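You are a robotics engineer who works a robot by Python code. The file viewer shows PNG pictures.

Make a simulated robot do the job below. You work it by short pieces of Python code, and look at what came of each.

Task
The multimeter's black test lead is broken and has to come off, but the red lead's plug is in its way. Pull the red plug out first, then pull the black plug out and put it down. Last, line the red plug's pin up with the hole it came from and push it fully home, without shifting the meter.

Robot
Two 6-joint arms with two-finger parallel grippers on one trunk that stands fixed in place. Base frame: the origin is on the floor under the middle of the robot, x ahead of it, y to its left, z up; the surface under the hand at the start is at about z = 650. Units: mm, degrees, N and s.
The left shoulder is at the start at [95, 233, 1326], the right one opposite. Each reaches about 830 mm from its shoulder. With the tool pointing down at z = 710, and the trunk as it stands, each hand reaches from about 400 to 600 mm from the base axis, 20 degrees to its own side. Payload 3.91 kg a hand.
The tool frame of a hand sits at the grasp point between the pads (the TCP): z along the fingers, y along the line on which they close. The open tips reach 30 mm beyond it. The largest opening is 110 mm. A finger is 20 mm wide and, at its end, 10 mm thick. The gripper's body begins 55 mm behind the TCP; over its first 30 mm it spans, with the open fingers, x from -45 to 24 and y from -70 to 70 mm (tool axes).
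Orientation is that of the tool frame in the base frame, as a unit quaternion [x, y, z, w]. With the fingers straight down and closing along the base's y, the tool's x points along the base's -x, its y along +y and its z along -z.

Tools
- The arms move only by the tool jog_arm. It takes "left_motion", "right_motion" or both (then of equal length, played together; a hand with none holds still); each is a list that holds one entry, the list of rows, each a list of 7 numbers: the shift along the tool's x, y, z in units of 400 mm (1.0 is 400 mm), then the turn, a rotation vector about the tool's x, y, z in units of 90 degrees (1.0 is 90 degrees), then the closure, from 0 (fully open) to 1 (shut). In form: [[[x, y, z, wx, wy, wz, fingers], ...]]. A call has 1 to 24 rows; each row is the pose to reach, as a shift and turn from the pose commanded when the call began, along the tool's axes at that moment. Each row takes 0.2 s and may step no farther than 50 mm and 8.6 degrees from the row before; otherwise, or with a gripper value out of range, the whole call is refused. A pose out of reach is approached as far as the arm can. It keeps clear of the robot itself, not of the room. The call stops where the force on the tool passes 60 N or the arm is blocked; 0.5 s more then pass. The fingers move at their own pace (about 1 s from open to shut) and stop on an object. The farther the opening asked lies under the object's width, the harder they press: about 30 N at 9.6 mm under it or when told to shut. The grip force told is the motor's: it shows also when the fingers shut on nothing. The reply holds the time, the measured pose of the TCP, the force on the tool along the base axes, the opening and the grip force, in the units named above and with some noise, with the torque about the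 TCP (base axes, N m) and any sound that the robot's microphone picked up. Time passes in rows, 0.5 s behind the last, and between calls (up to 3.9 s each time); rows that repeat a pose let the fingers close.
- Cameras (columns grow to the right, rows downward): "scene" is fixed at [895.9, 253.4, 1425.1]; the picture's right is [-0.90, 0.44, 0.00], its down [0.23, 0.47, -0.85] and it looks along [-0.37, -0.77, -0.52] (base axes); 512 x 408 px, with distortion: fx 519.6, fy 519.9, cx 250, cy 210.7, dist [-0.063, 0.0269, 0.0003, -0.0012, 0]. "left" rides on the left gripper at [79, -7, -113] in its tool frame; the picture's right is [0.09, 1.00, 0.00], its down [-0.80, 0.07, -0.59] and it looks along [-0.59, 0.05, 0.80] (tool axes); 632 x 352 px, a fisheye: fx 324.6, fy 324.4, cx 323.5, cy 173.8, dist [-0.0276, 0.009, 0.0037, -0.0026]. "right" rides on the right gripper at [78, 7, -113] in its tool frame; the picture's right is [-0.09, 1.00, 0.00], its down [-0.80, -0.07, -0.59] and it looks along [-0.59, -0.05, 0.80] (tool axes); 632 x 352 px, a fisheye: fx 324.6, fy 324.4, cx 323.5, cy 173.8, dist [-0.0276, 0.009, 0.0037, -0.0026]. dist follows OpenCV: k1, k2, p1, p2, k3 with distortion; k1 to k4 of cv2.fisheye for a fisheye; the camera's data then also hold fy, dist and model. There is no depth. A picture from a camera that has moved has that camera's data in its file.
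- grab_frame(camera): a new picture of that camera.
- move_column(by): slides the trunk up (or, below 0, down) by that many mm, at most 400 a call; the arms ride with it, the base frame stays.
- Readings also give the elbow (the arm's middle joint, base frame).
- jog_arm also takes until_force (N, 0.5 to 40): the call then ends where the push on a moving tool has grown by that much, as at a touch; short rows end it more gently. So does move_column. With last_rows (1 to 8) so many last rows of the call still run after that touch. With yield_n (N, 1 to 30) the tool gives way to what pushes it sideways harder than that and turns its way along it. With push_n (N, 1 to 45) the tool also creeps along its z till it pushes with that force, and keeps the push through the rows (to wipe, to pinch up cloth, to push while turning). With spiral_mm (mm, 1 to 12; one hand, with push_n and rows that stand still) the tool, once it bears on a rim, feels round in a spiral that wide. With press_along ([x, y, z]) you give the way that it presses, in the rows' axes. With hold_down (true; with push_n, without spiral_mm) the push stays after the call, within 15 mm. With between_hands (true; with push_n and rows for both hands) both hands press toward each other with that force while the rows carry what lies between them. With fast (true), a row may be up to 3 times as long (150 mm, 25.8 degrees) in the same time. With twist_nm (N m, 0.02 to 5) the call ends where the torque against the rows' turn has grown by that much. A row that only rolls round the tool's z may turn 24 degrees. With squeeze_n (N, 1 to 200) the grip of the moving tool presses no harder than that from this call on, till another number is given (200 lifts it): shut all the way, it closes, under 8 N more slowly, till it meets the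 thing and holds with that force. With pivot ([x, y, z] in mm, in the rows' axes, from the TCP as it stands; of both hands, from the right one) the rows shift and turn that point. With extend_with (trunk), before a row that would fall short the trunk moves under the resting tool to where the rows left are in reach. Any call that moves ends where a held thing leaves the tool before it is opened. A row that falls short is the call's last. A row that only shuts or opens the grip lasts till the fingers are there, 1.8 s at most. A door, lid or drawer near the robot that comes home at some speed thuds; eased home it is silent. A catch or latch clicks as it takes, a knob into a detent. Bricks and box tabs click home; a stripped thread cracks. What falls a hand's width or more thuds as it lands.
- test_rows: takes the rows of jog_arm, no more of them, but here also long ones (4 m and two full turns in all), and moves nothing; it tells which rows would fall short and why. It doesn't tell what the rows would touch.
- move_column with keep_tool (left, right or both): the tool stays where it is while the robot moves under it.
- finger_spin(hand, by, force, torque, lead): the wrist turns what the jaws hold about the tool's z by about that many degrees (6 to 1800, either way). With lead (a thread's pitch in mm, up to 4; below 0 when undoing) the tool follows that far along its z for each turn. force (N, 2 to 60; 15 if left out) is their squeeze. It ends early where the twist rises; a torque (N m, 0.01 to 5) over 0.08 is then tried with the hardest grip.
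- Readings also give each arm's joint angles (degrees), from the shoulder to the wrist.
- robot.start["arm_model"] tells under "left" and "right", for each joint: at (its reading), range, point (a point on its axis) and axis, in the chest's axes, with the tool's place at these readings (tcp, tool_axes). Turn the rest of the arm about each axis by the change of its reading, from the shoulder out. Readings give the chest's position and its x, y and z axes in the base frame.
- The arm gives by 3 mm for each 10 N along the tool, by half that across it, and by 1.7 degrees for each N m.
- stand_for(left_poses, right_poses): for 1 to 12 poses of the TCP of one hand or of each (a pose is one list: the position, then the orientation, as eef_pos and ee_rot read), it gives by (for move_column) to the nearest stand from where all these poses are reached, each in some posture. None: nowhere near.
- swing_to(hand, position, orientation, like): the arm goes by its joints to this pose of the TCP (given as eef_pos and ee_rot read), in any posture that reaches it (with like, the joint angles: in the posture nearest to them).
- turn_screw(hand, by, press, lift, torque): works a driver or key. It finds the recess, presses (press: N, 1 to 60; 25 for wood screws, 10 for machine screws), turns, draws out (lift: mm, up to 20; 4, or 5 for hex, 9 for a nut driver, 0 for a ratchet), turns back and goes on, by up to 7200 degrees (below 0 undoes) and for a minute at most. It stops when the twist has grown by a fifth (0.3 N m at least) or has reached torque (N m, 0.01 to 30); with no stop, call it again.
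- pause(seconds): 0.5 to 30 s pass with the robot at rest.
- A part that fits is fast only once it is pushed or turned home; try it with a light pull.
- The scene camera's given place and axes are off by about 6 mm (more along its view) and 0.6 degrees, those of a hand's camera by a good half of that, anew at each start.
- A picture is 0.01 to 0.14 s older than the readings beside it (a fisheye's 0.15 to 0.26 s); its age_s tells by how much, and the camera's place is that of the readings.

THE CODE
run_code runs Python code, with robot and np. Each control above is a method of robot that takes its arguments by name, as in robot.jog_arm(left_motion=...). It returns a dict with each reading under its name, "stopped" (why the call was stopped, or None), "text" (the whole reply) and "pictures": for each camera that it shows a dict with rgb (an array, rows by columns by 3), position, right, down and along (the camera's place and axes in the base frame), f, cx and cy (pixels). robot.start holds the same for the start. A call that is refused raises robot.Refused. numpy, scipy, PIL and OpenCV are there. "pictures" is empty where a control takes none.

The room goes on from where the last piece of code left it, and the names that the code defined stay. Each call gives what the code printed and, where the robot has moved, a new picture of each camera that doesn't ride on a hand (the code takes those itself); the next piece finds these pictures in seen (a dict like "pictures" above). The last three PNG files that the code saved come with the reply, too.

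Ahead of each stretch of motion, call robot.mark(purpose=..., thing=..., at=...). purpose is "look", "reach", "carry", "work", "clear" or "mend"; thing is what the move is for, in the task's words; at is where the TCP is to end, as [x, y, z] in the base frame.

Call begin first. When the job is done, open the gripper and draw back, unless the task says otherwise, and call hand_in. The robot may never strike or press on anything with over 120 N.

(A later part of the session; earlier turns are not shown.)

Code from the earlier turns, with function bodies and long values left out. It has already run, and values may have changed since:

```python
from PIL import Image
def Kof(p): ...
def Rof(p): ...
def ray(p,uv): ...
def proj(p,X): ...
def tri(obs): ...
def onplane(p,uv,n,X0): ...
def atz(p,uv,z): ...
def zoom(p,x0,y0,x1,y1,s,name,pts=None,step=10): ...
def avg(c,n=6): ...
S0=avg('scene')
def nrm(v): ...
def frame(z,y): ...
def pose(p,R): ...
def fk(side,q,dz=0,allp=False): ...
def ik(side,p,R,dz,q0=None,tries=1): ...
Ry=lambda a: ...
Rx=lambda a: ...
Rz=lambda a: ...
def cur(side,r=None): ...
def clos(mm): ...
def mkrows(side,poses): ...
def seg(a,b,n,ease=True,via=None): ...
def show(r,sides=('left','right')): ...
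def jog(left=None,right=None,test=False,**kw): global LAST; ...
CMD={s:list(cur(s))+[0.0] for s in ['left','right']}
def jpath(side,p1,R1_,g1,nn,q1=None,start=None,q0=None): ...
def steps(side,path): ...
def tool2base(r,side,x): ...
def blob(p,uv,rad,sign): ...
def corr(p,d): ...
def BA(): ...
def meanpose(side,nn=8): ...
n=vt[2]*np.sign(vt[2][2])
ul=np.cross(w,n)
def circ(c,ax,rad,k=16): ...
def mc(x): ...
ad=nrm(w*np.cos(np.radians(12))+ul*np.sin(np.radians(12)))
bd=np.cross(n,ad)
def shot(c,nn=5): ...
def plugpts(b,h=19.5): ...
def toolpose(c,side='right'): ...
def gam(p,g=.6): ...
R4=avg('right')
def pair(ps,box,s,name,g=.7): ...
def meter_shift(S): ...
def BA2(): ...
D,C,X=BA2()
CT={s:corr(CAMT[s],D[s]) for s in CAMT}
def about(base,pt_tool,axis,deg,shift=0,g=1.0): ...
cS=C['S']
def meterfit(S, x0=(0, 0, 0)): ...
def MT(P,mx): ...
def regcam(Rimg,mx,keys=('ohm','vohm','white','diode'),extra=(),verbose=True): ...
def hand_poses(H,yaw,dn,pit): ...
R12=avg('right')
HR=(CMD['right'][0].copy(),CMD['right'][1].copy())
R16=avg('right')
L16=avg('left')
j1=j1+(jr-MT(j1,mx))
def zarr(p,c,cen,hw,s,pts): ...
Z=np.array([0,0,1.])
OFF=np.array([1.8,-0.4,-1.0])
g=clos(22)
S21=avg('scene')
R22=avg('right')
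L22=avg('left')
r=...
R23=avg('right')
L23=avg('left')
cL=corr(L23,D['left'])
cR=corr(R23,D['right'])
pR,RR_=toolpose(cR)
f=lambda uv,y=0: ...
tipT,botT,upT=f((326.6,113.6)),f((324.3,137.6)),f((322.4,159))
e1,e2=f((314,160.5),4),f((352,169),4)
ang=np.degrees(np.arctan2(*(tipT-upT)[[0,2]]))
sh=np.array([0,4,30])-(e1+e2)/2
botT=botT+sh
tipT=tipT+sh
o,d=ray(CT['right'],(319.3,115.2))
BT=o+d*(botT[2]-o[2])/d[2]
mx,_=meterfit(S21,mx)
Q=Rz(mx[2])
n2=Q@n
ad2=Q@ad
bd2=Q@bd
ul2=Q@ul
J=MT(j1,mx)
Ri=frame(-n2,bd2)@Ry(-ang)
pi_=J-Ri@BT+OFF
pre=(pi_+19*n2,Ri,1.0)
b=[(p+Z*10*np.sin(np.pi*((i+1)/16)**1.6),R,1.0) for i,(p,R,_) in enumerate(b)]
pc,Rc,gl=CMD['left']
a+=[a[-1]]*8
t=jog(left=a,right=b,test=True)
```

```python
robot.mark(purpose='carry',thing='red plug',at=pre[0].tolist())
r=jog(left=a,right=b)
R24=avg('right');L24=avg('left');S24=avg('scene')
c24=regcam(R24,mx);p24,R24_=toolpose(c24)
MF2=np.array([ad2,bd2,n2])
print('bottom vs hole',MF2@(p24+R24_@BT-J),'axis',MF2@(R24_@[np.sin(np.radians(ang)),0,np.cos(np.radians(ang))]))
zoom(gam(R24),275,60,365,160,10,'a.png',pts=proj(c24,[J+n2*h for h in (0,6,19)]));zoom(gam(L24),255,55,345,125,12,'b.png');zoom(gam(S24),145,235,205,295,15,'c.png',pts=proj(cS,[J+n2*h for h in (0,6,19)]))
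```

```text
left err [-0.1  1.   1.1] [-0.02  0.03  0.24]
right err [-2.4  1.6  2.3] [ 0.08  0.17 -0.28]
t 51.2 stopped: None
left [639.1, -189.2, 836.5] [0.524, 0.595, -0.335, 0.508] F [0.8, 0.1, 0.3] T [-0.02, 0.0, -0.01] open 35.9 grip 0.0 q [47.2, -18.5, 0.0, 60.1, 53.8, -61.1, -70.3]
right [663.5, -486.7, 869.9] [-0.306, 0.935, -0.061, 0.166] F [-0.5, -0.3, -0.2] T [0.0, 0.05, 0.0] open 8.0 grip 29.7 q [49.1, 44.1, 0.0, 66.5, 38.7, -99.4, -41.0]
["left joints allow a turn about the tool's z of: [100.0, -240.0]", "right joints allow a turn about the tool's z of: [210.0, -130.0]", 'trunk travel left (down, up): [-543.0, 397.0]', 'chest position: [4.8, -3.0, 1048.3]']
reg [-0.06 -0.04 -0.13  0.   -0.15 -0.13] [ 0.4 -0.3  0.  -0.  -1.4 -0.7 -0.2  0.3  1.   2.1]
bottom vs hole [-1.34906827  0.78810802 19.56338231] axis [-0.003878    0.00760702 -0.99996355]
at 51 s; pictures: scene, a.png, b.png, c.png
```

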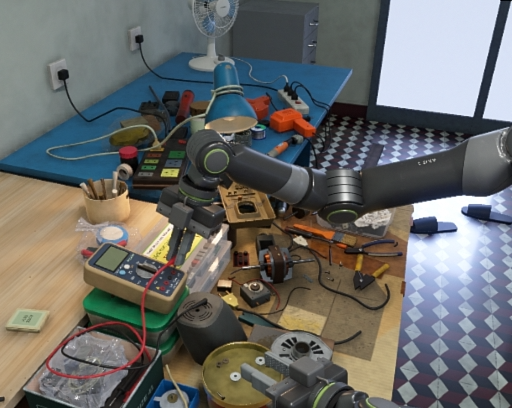

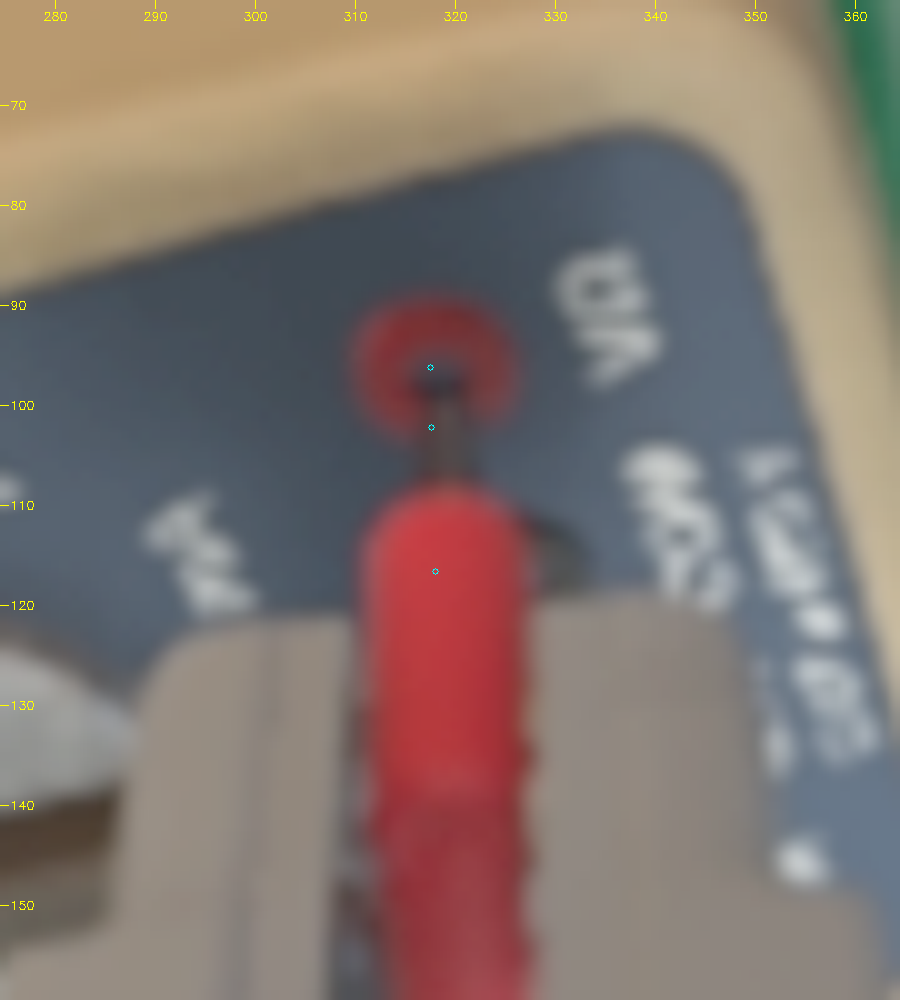

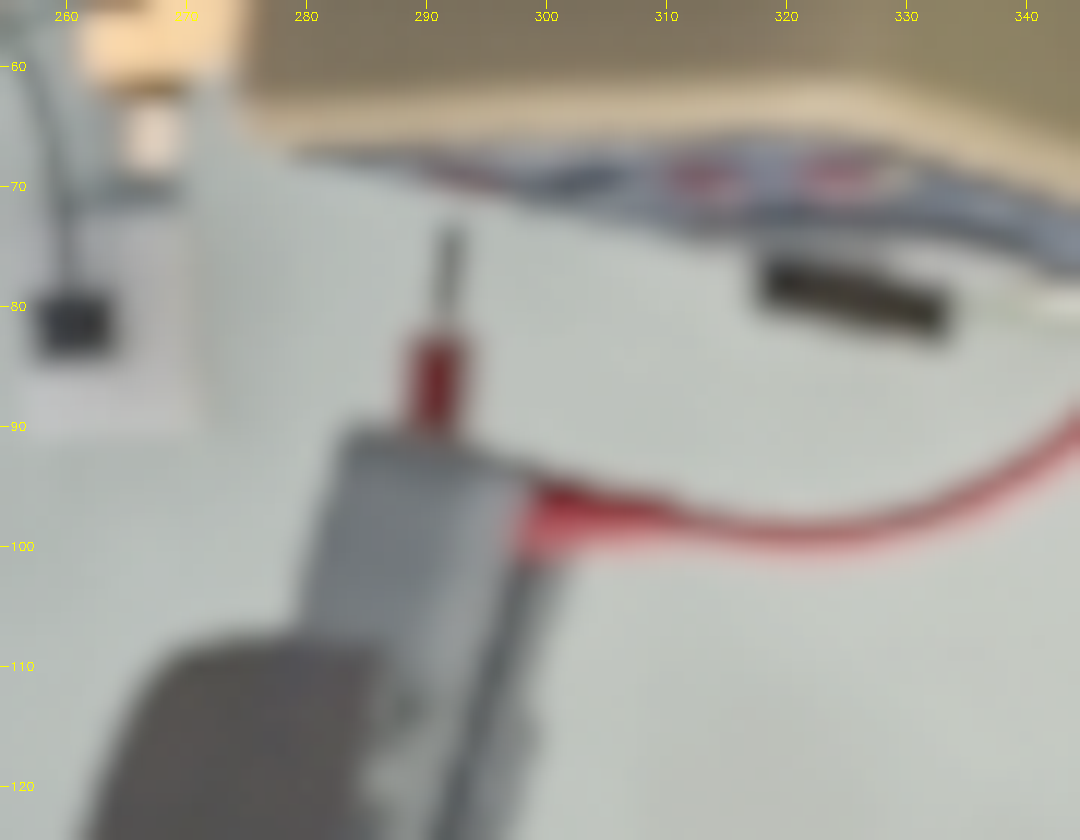

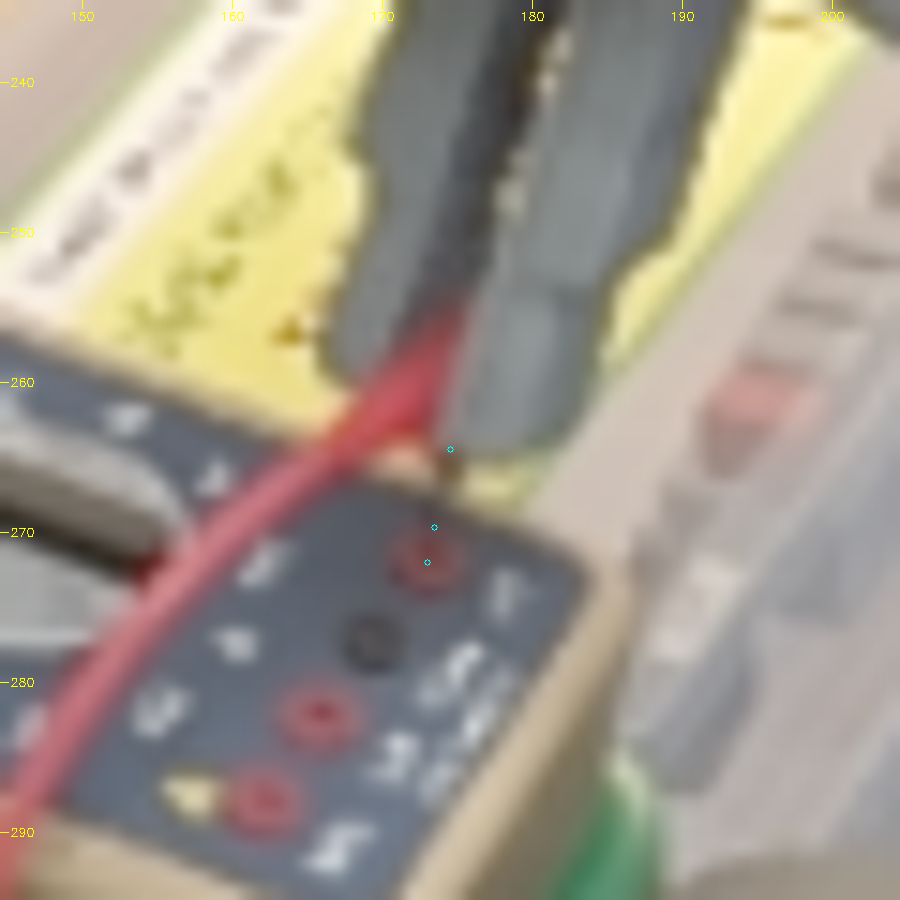

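```python
pc,Rc,_=CMD['right'];pa=pc+0.4*ad2-0.5*bd2
robot.mark(purpose='work',thing='red plug',at=(pa-19*n2).tolist())
r=jog(right=[(pa-h*n2,Rc,1.0) for h in (2,6,10,13,15,16.5,17.5,18.5,19.3,20,20.7,21.4,22)],until_force=5)
R25=avg('right');L25=avg('left');S25=avg('scene')
print(meterfit(S25,mx))
pair([R4,R25],(280,80,360,160),8,'a.png');zoom(gam(L25),255,55,345,125,12,'b.png')
```

```text
right err [-3.2  1.3  6.6] [-0.01  0.04 -0.19]
t 54.3 stopped: stopped in row 13 (right hand): the force on the tool changed by as much as was asked; the commanded pose now lies on the row's line, as far along as the tool got
right [667.1, -490.4, 852.9] [-0.307, 0.935, -0.062, 0.167] F [-0.8, 1.0, 3.4] T [0.02, 0.09, 0.0] open 8.0 grip 29.9 q [48.3, 43.4, 0.0, 64.5, 38.2, -96.9, -42.4]
["right joints allow a turn about the tool's z of: [210.0, -130.0]", 'trunk travel left (down, up): [-544.0, 396.0]', 'chest position: [4.3, -2.9, 1049.0]', 'heard: snap', "stopped in row 13 (right hand): the force on the tool changed by as much as was asked; the commanded pose now lies on the row's line, as far along as the tool got"]
(array([-2.77719101,  0.58792604,  2.8104814 ]), np.float64(6.617975030462193))
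at 54 s; pictures: scene, a.png, b.png
```

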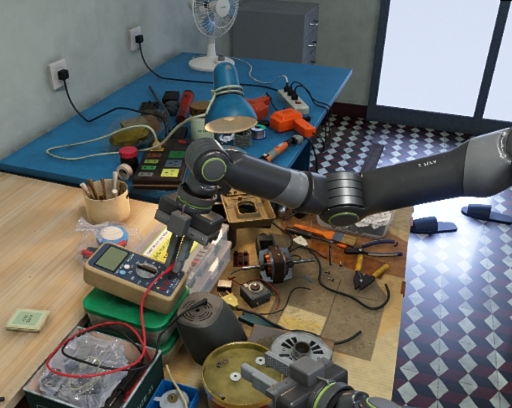

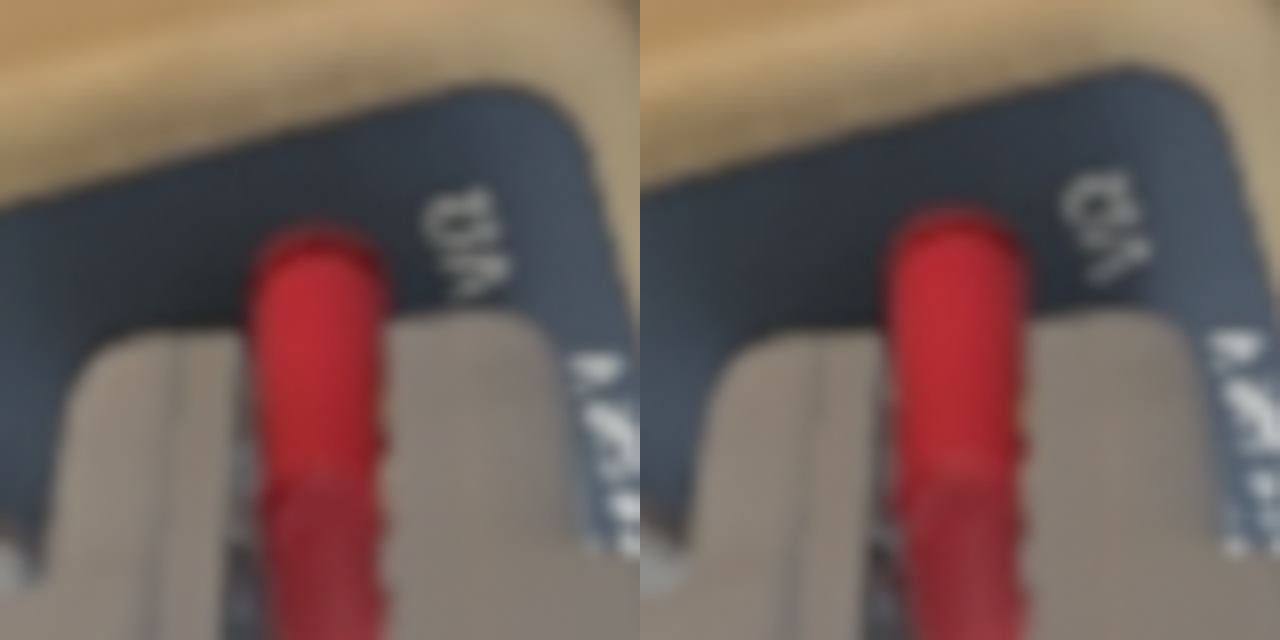

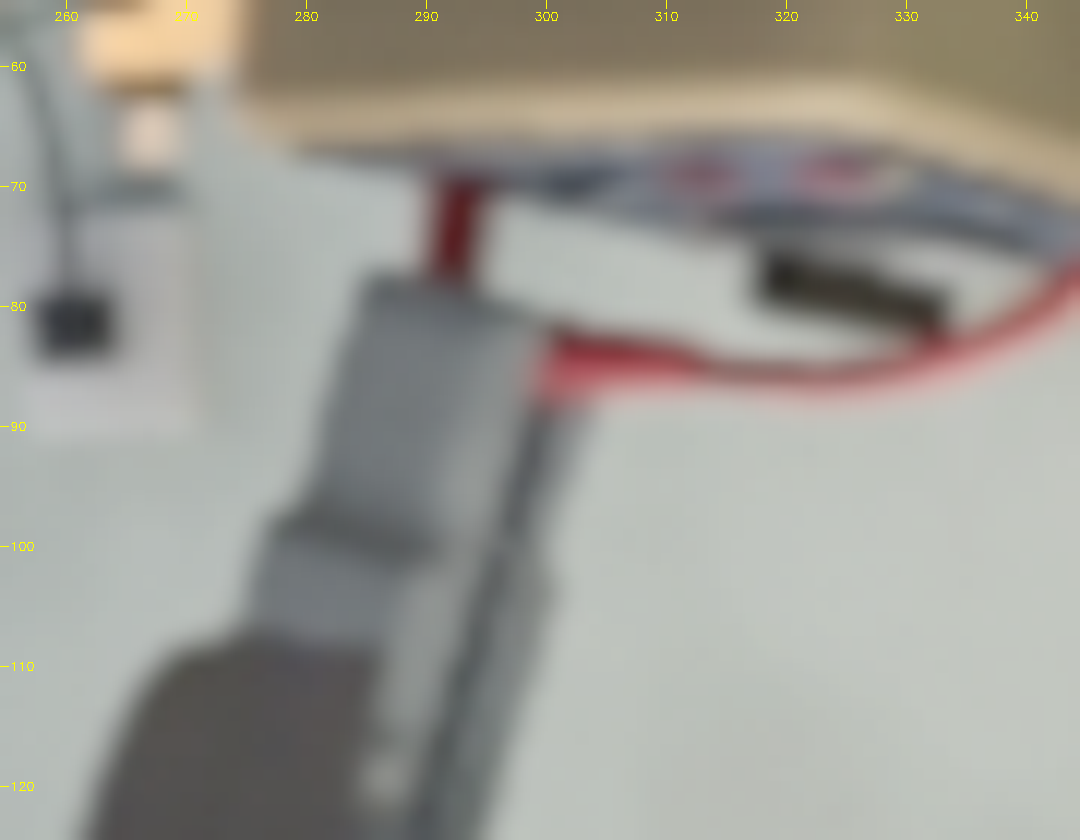

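```python
pc,Rc,_=CMD['right'];PI=(pc.copy(),Rc.copy())
q=pc+2.4*n2+0.4*ul2
robot.mark(purpose='work',thing='red plug',at=q.tolist())
r=jog(right=[(pc+1.2*n2,Rc,1.0),(q,Rc,1.0),(q,Rc,1.0),(q,Rc,1.0)])
R26=avg('right');L26=avg('left');S26=avg('scene')
print(meterfit(S26,mx))
pair([R25,R26],(280,80,360,160),8,'a.png');pair([L25,L26],(265,50,345,110),9,'b.png')
```

```text
right err [-0.1 -0.2 -2.3] [0. 0. 0.]
t 55.2 stopped: None
right [666.9, -490.5, 853.0] [-0.307, 0.935, -0.062, 0.167] F [1.3, 0.4, 0.4] T [0.0, -0.04, 0.02] open 8.0 grip 29.5 q [48.2, 43.5, 0.0, 64.9, 38.3, -97.0, -42.2]
["right joints allow a turn about the tool's z of: [210.0, -130.0]", 'trunk travel left (down, up): [-544.0, 396.0]', 'chest position: [5.5, -2.4, 1048.9]']
(array([-2.95055378,  0.51491313,  2.78267917]), np.float64(6.657389439097185))
at 55 s; pictures: scene, a.png, b.png
```

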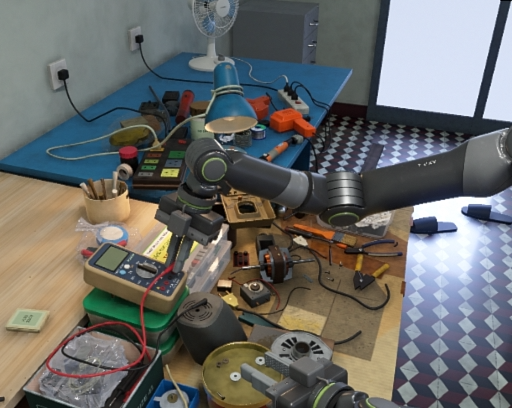

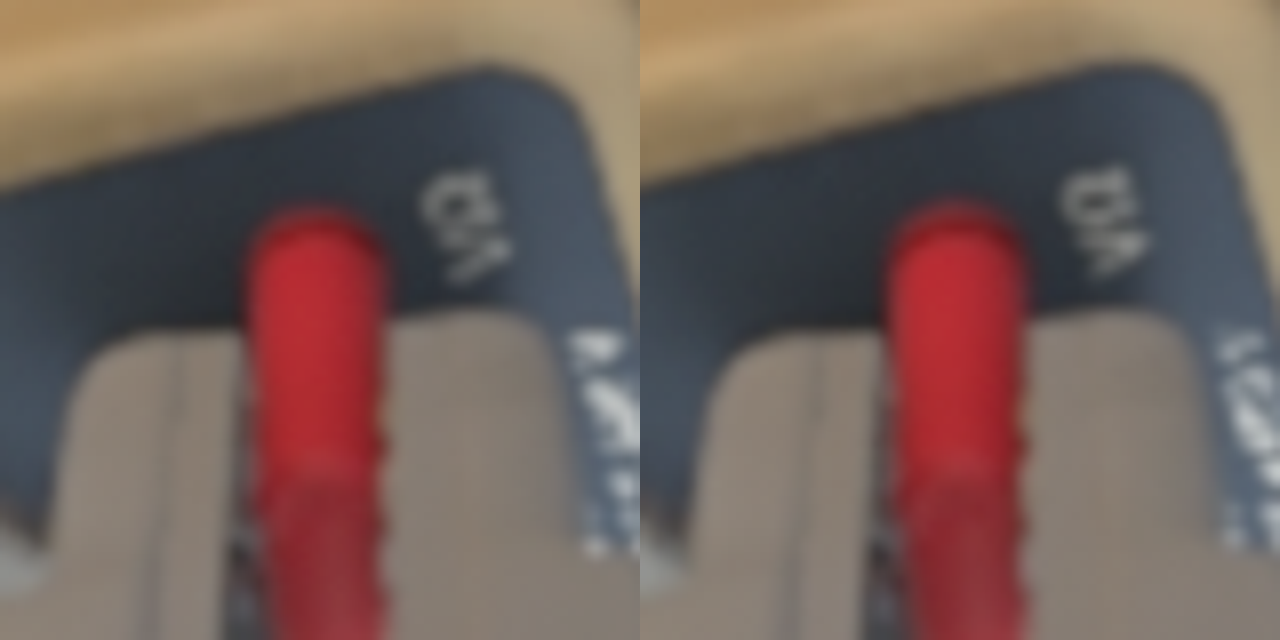

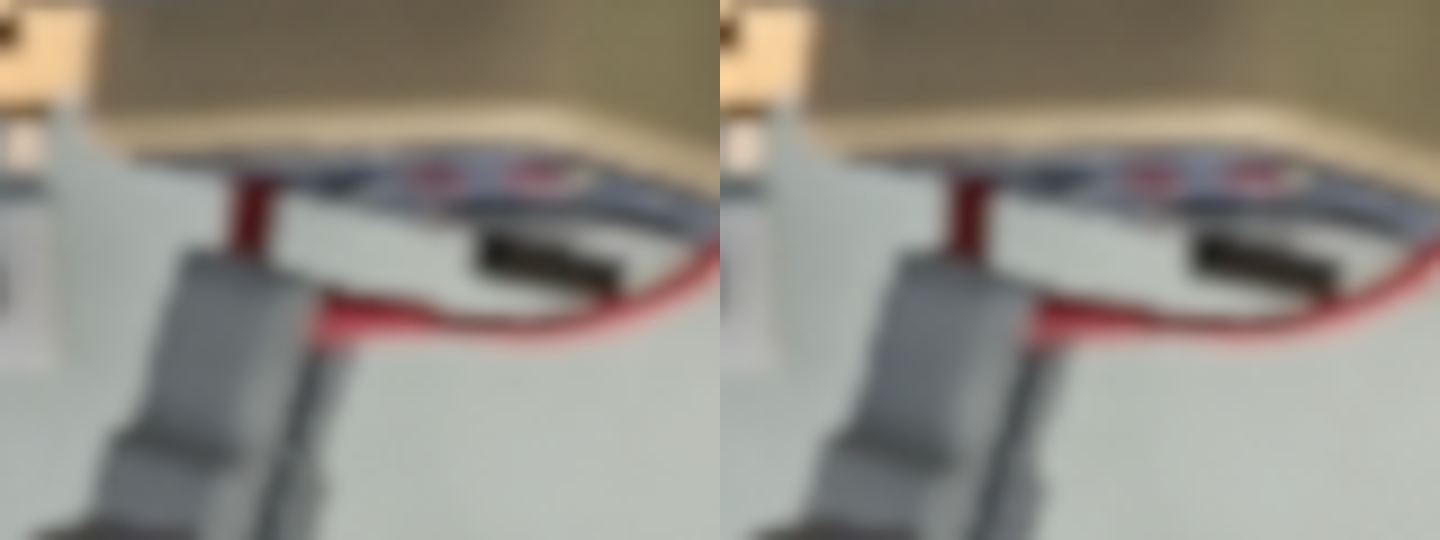

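```python
pc,Rc,_=CMD['right'];PN=pc.copy()
q=pc+1.8*n2+0.9*ul2
r=jog(right=[(q,Rc,1.0),(q,Rc,1.0),(q,Rc,1.0)])
R27=avg('right');L27=avg('left');S27=avg('scene')
print(meterfit(S27,mx))
for I in (R25,R26,R27): print(blob(I,(338,108),10,1))
pair([R26,R27],(280,80,360,160),8,'a.png');pair([L26,L27],(265,50,345,110),9,'b.png')
```

```text
right err [-1.8 -0.2 -3.6] [0.11 0.3  0.24]
t 55.9 stopped: None
right [665.5, -490.9, 853.7] [-0.309, 0.935, -0.06, 0.165] F [-0.2, 0.4, -2.3] T [-0.02, 0.11, -0.01] open 7.9 grip 29.9 q [48.5, 43.6, 0.0, 64.6, 38.2, -97.3, -42.4]
["right joints allow a turn about the tool's z of: [210.0, -130.0]", 'trunk travel left (down, up): [-544.0, 396.0]', 'chest position: [5.8, -2.7, 1048.9]']
(array([-3.12213319, -0.35951568,  3.4039765 ]), np.float64(6.848005704949561))
(np.float64(338.5), np.float64(106.58))
(np.float64(338.33), np.float64(106.34))
(np.float64(338.31), np.float64(106.04))
at 56 s; pictures: scene, a.png, b.png
```

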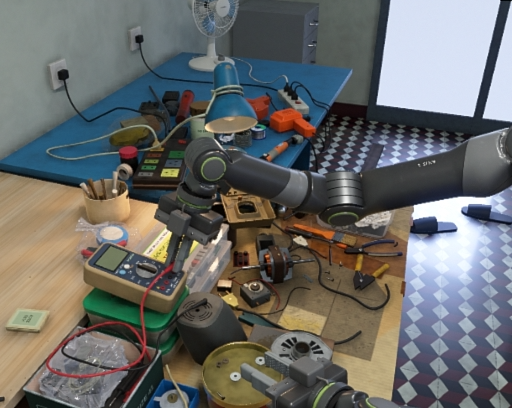

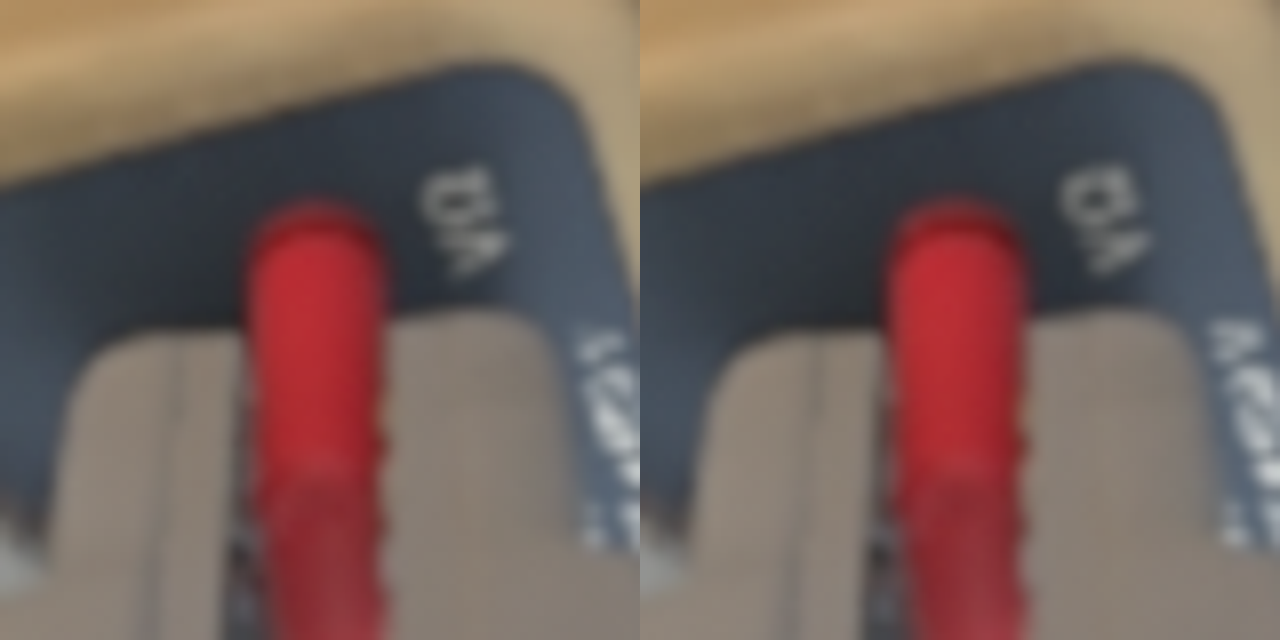

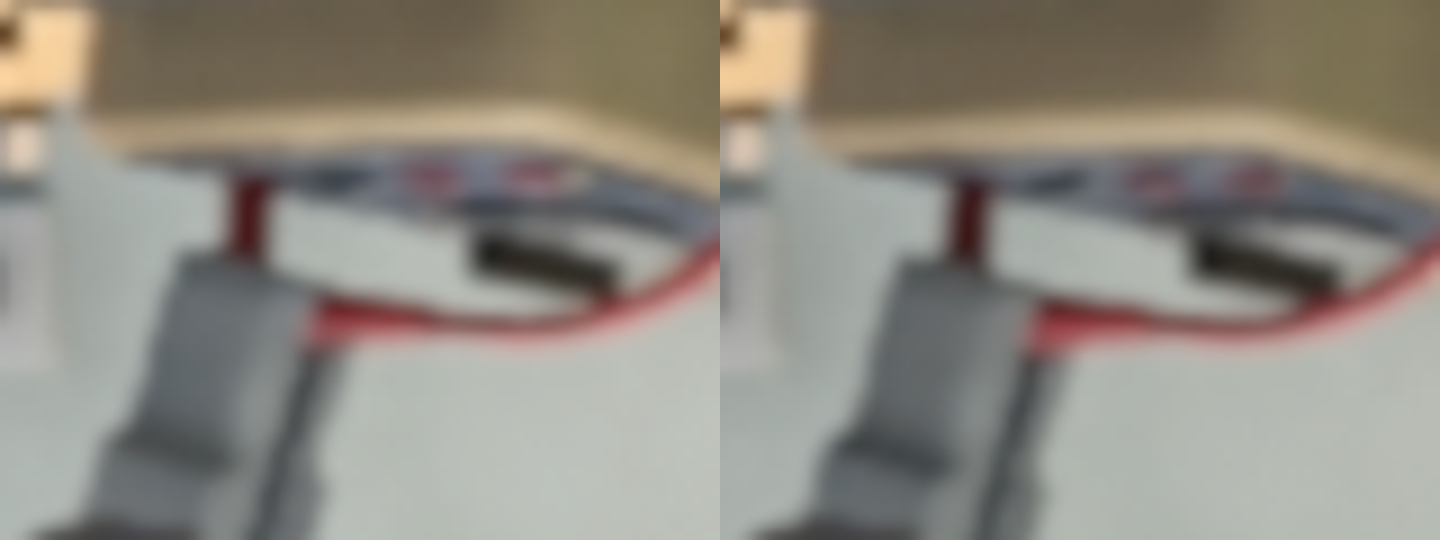

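```python
q=PN-0.3*n2+0.4*ul2
end=q+25*n2-70*Rc[:,2]+np.array([-25,0,0])
robot.mark(purpose='clear',thing='red plug',at=end.tolist())
r=jog(right=[(q,Rc,1.0),(q,Rc,clos(26))])
path=[(q+h*n2,Rc,clos(26)) for h in (5,14,25)]+[(q+25*n2+(end-q-25*n2)*t,Rc,clos(26+84*t)) for t in (.2,.42,.64,.82,.94,1)]
t=jog(right=path,test=True);print(t)
if t.startswith('every') and r['right_opening']>20: r=jog(right=path)
R28=avg('right');L28=avg('left');S28=avg('scene')
print(meterfit(S28,mx))
Image.fromarray(gam(R28)).resize((1264,704),Image.BICUBIC).save('a.png');zoom(gam(L28),230,20,400,120,7,'b.png');pair([S0,S28],(20,225,240,408),3,'c.png',g=.8)
```

```text
right err [ 1.   0.5 -2.1] [-0.03 -0.01  0.14]
t 56.8 stopped: None
right [668.3, -490.1, 853.0] [-0.308, 0.934, -0.062, 0.167] F [-0.7, 0.2, 0.3] T [-0.03, 0.01, 0.0] open 25.4 grip 0.0 q [48.4, 43.4, 0.0, 64.6, 38.0, -96.9, -42.4]
["right joints allow a turn about the tool's z of: [210.0, -120.0]", 'trunk travel left (down, up): [-544.0, 396.0]', 'chest position: [5.5, -2.6, 1049.0]']
every row is in reach
right err [-0.6 -2.1 -2.2] [-0.29 -0.21 -0.05]
t 59.1 stopped: None
right [612.8, -488.2, 942.8] [-0.307, 0.935, -0.065, 0.168] F [-0.6, -0.2, -0.8] T [-0.03, 0.0, -0.01] open 110.0 grip 0.2 q [48.4, 52.2, 0.0, 80.3, 48.5, -110.0, -33.4]
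["right joints allow a turn about the tool's z of: [200.0, -130.0]", 'trunk travel left (down, up): [-544.0, 396.0]', 'chest position: [5.4, -2.7, 1049.0]']
(array([-2.77065804,  0.00463827,  3.22115234]), np.float64(4.683218106352181))
at 59 s; pictures: scene, a.png, b.png, c.png
```

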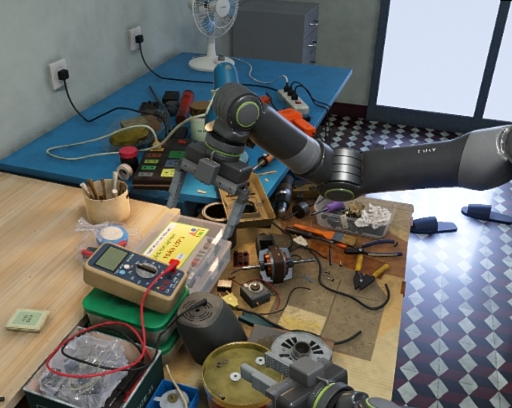

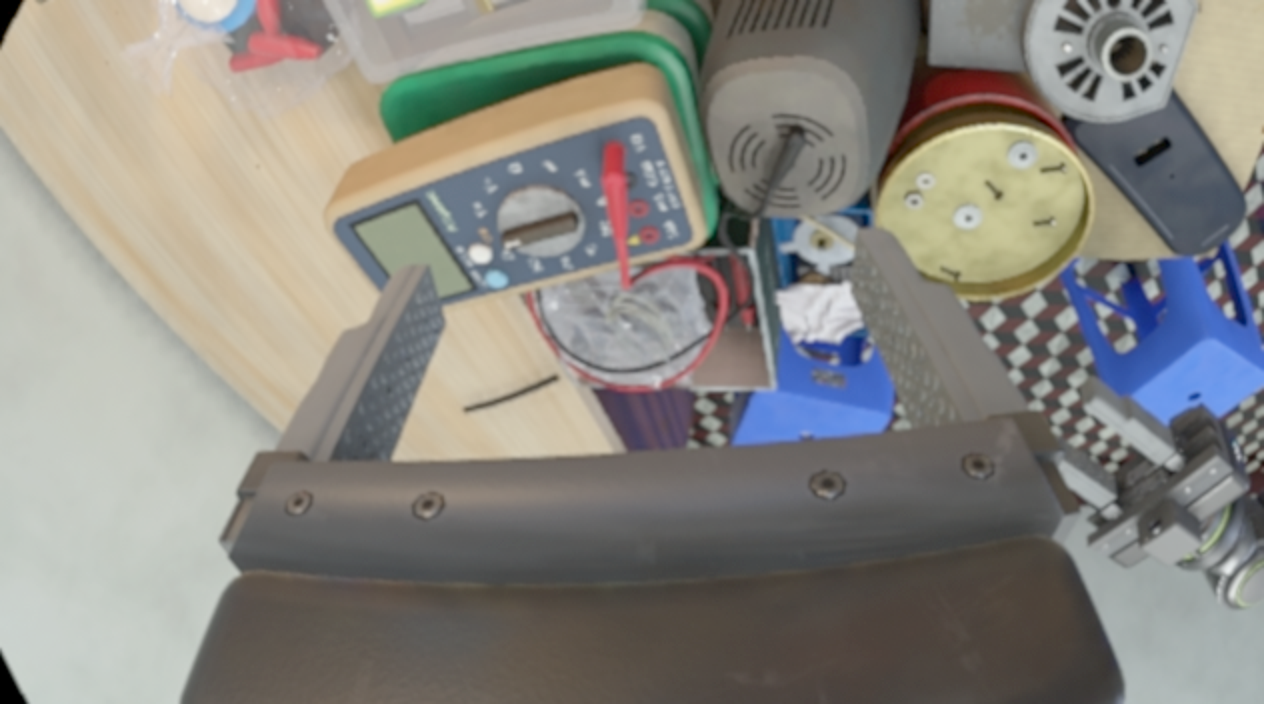

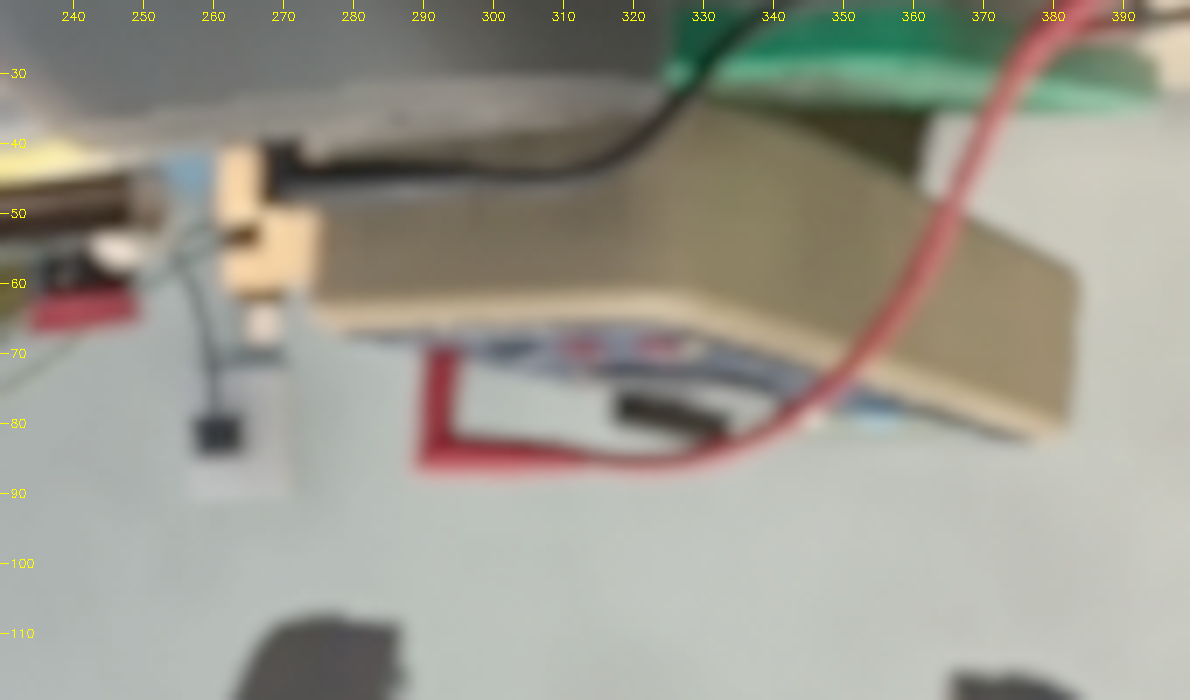

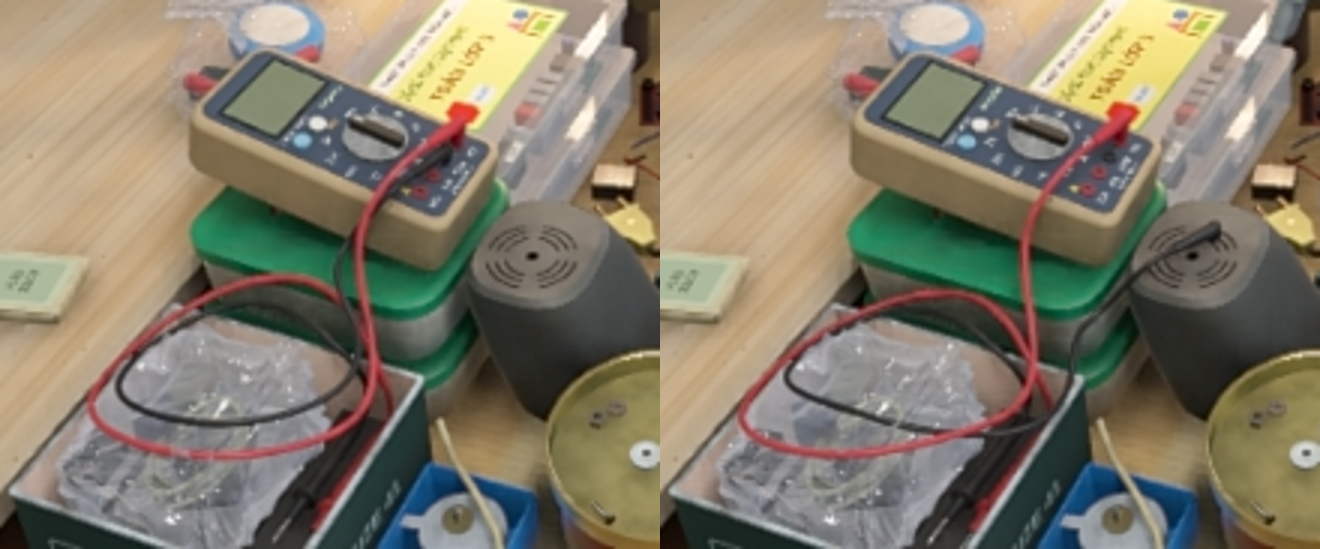

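Request:
hand_in()

```text
Handed in.
```

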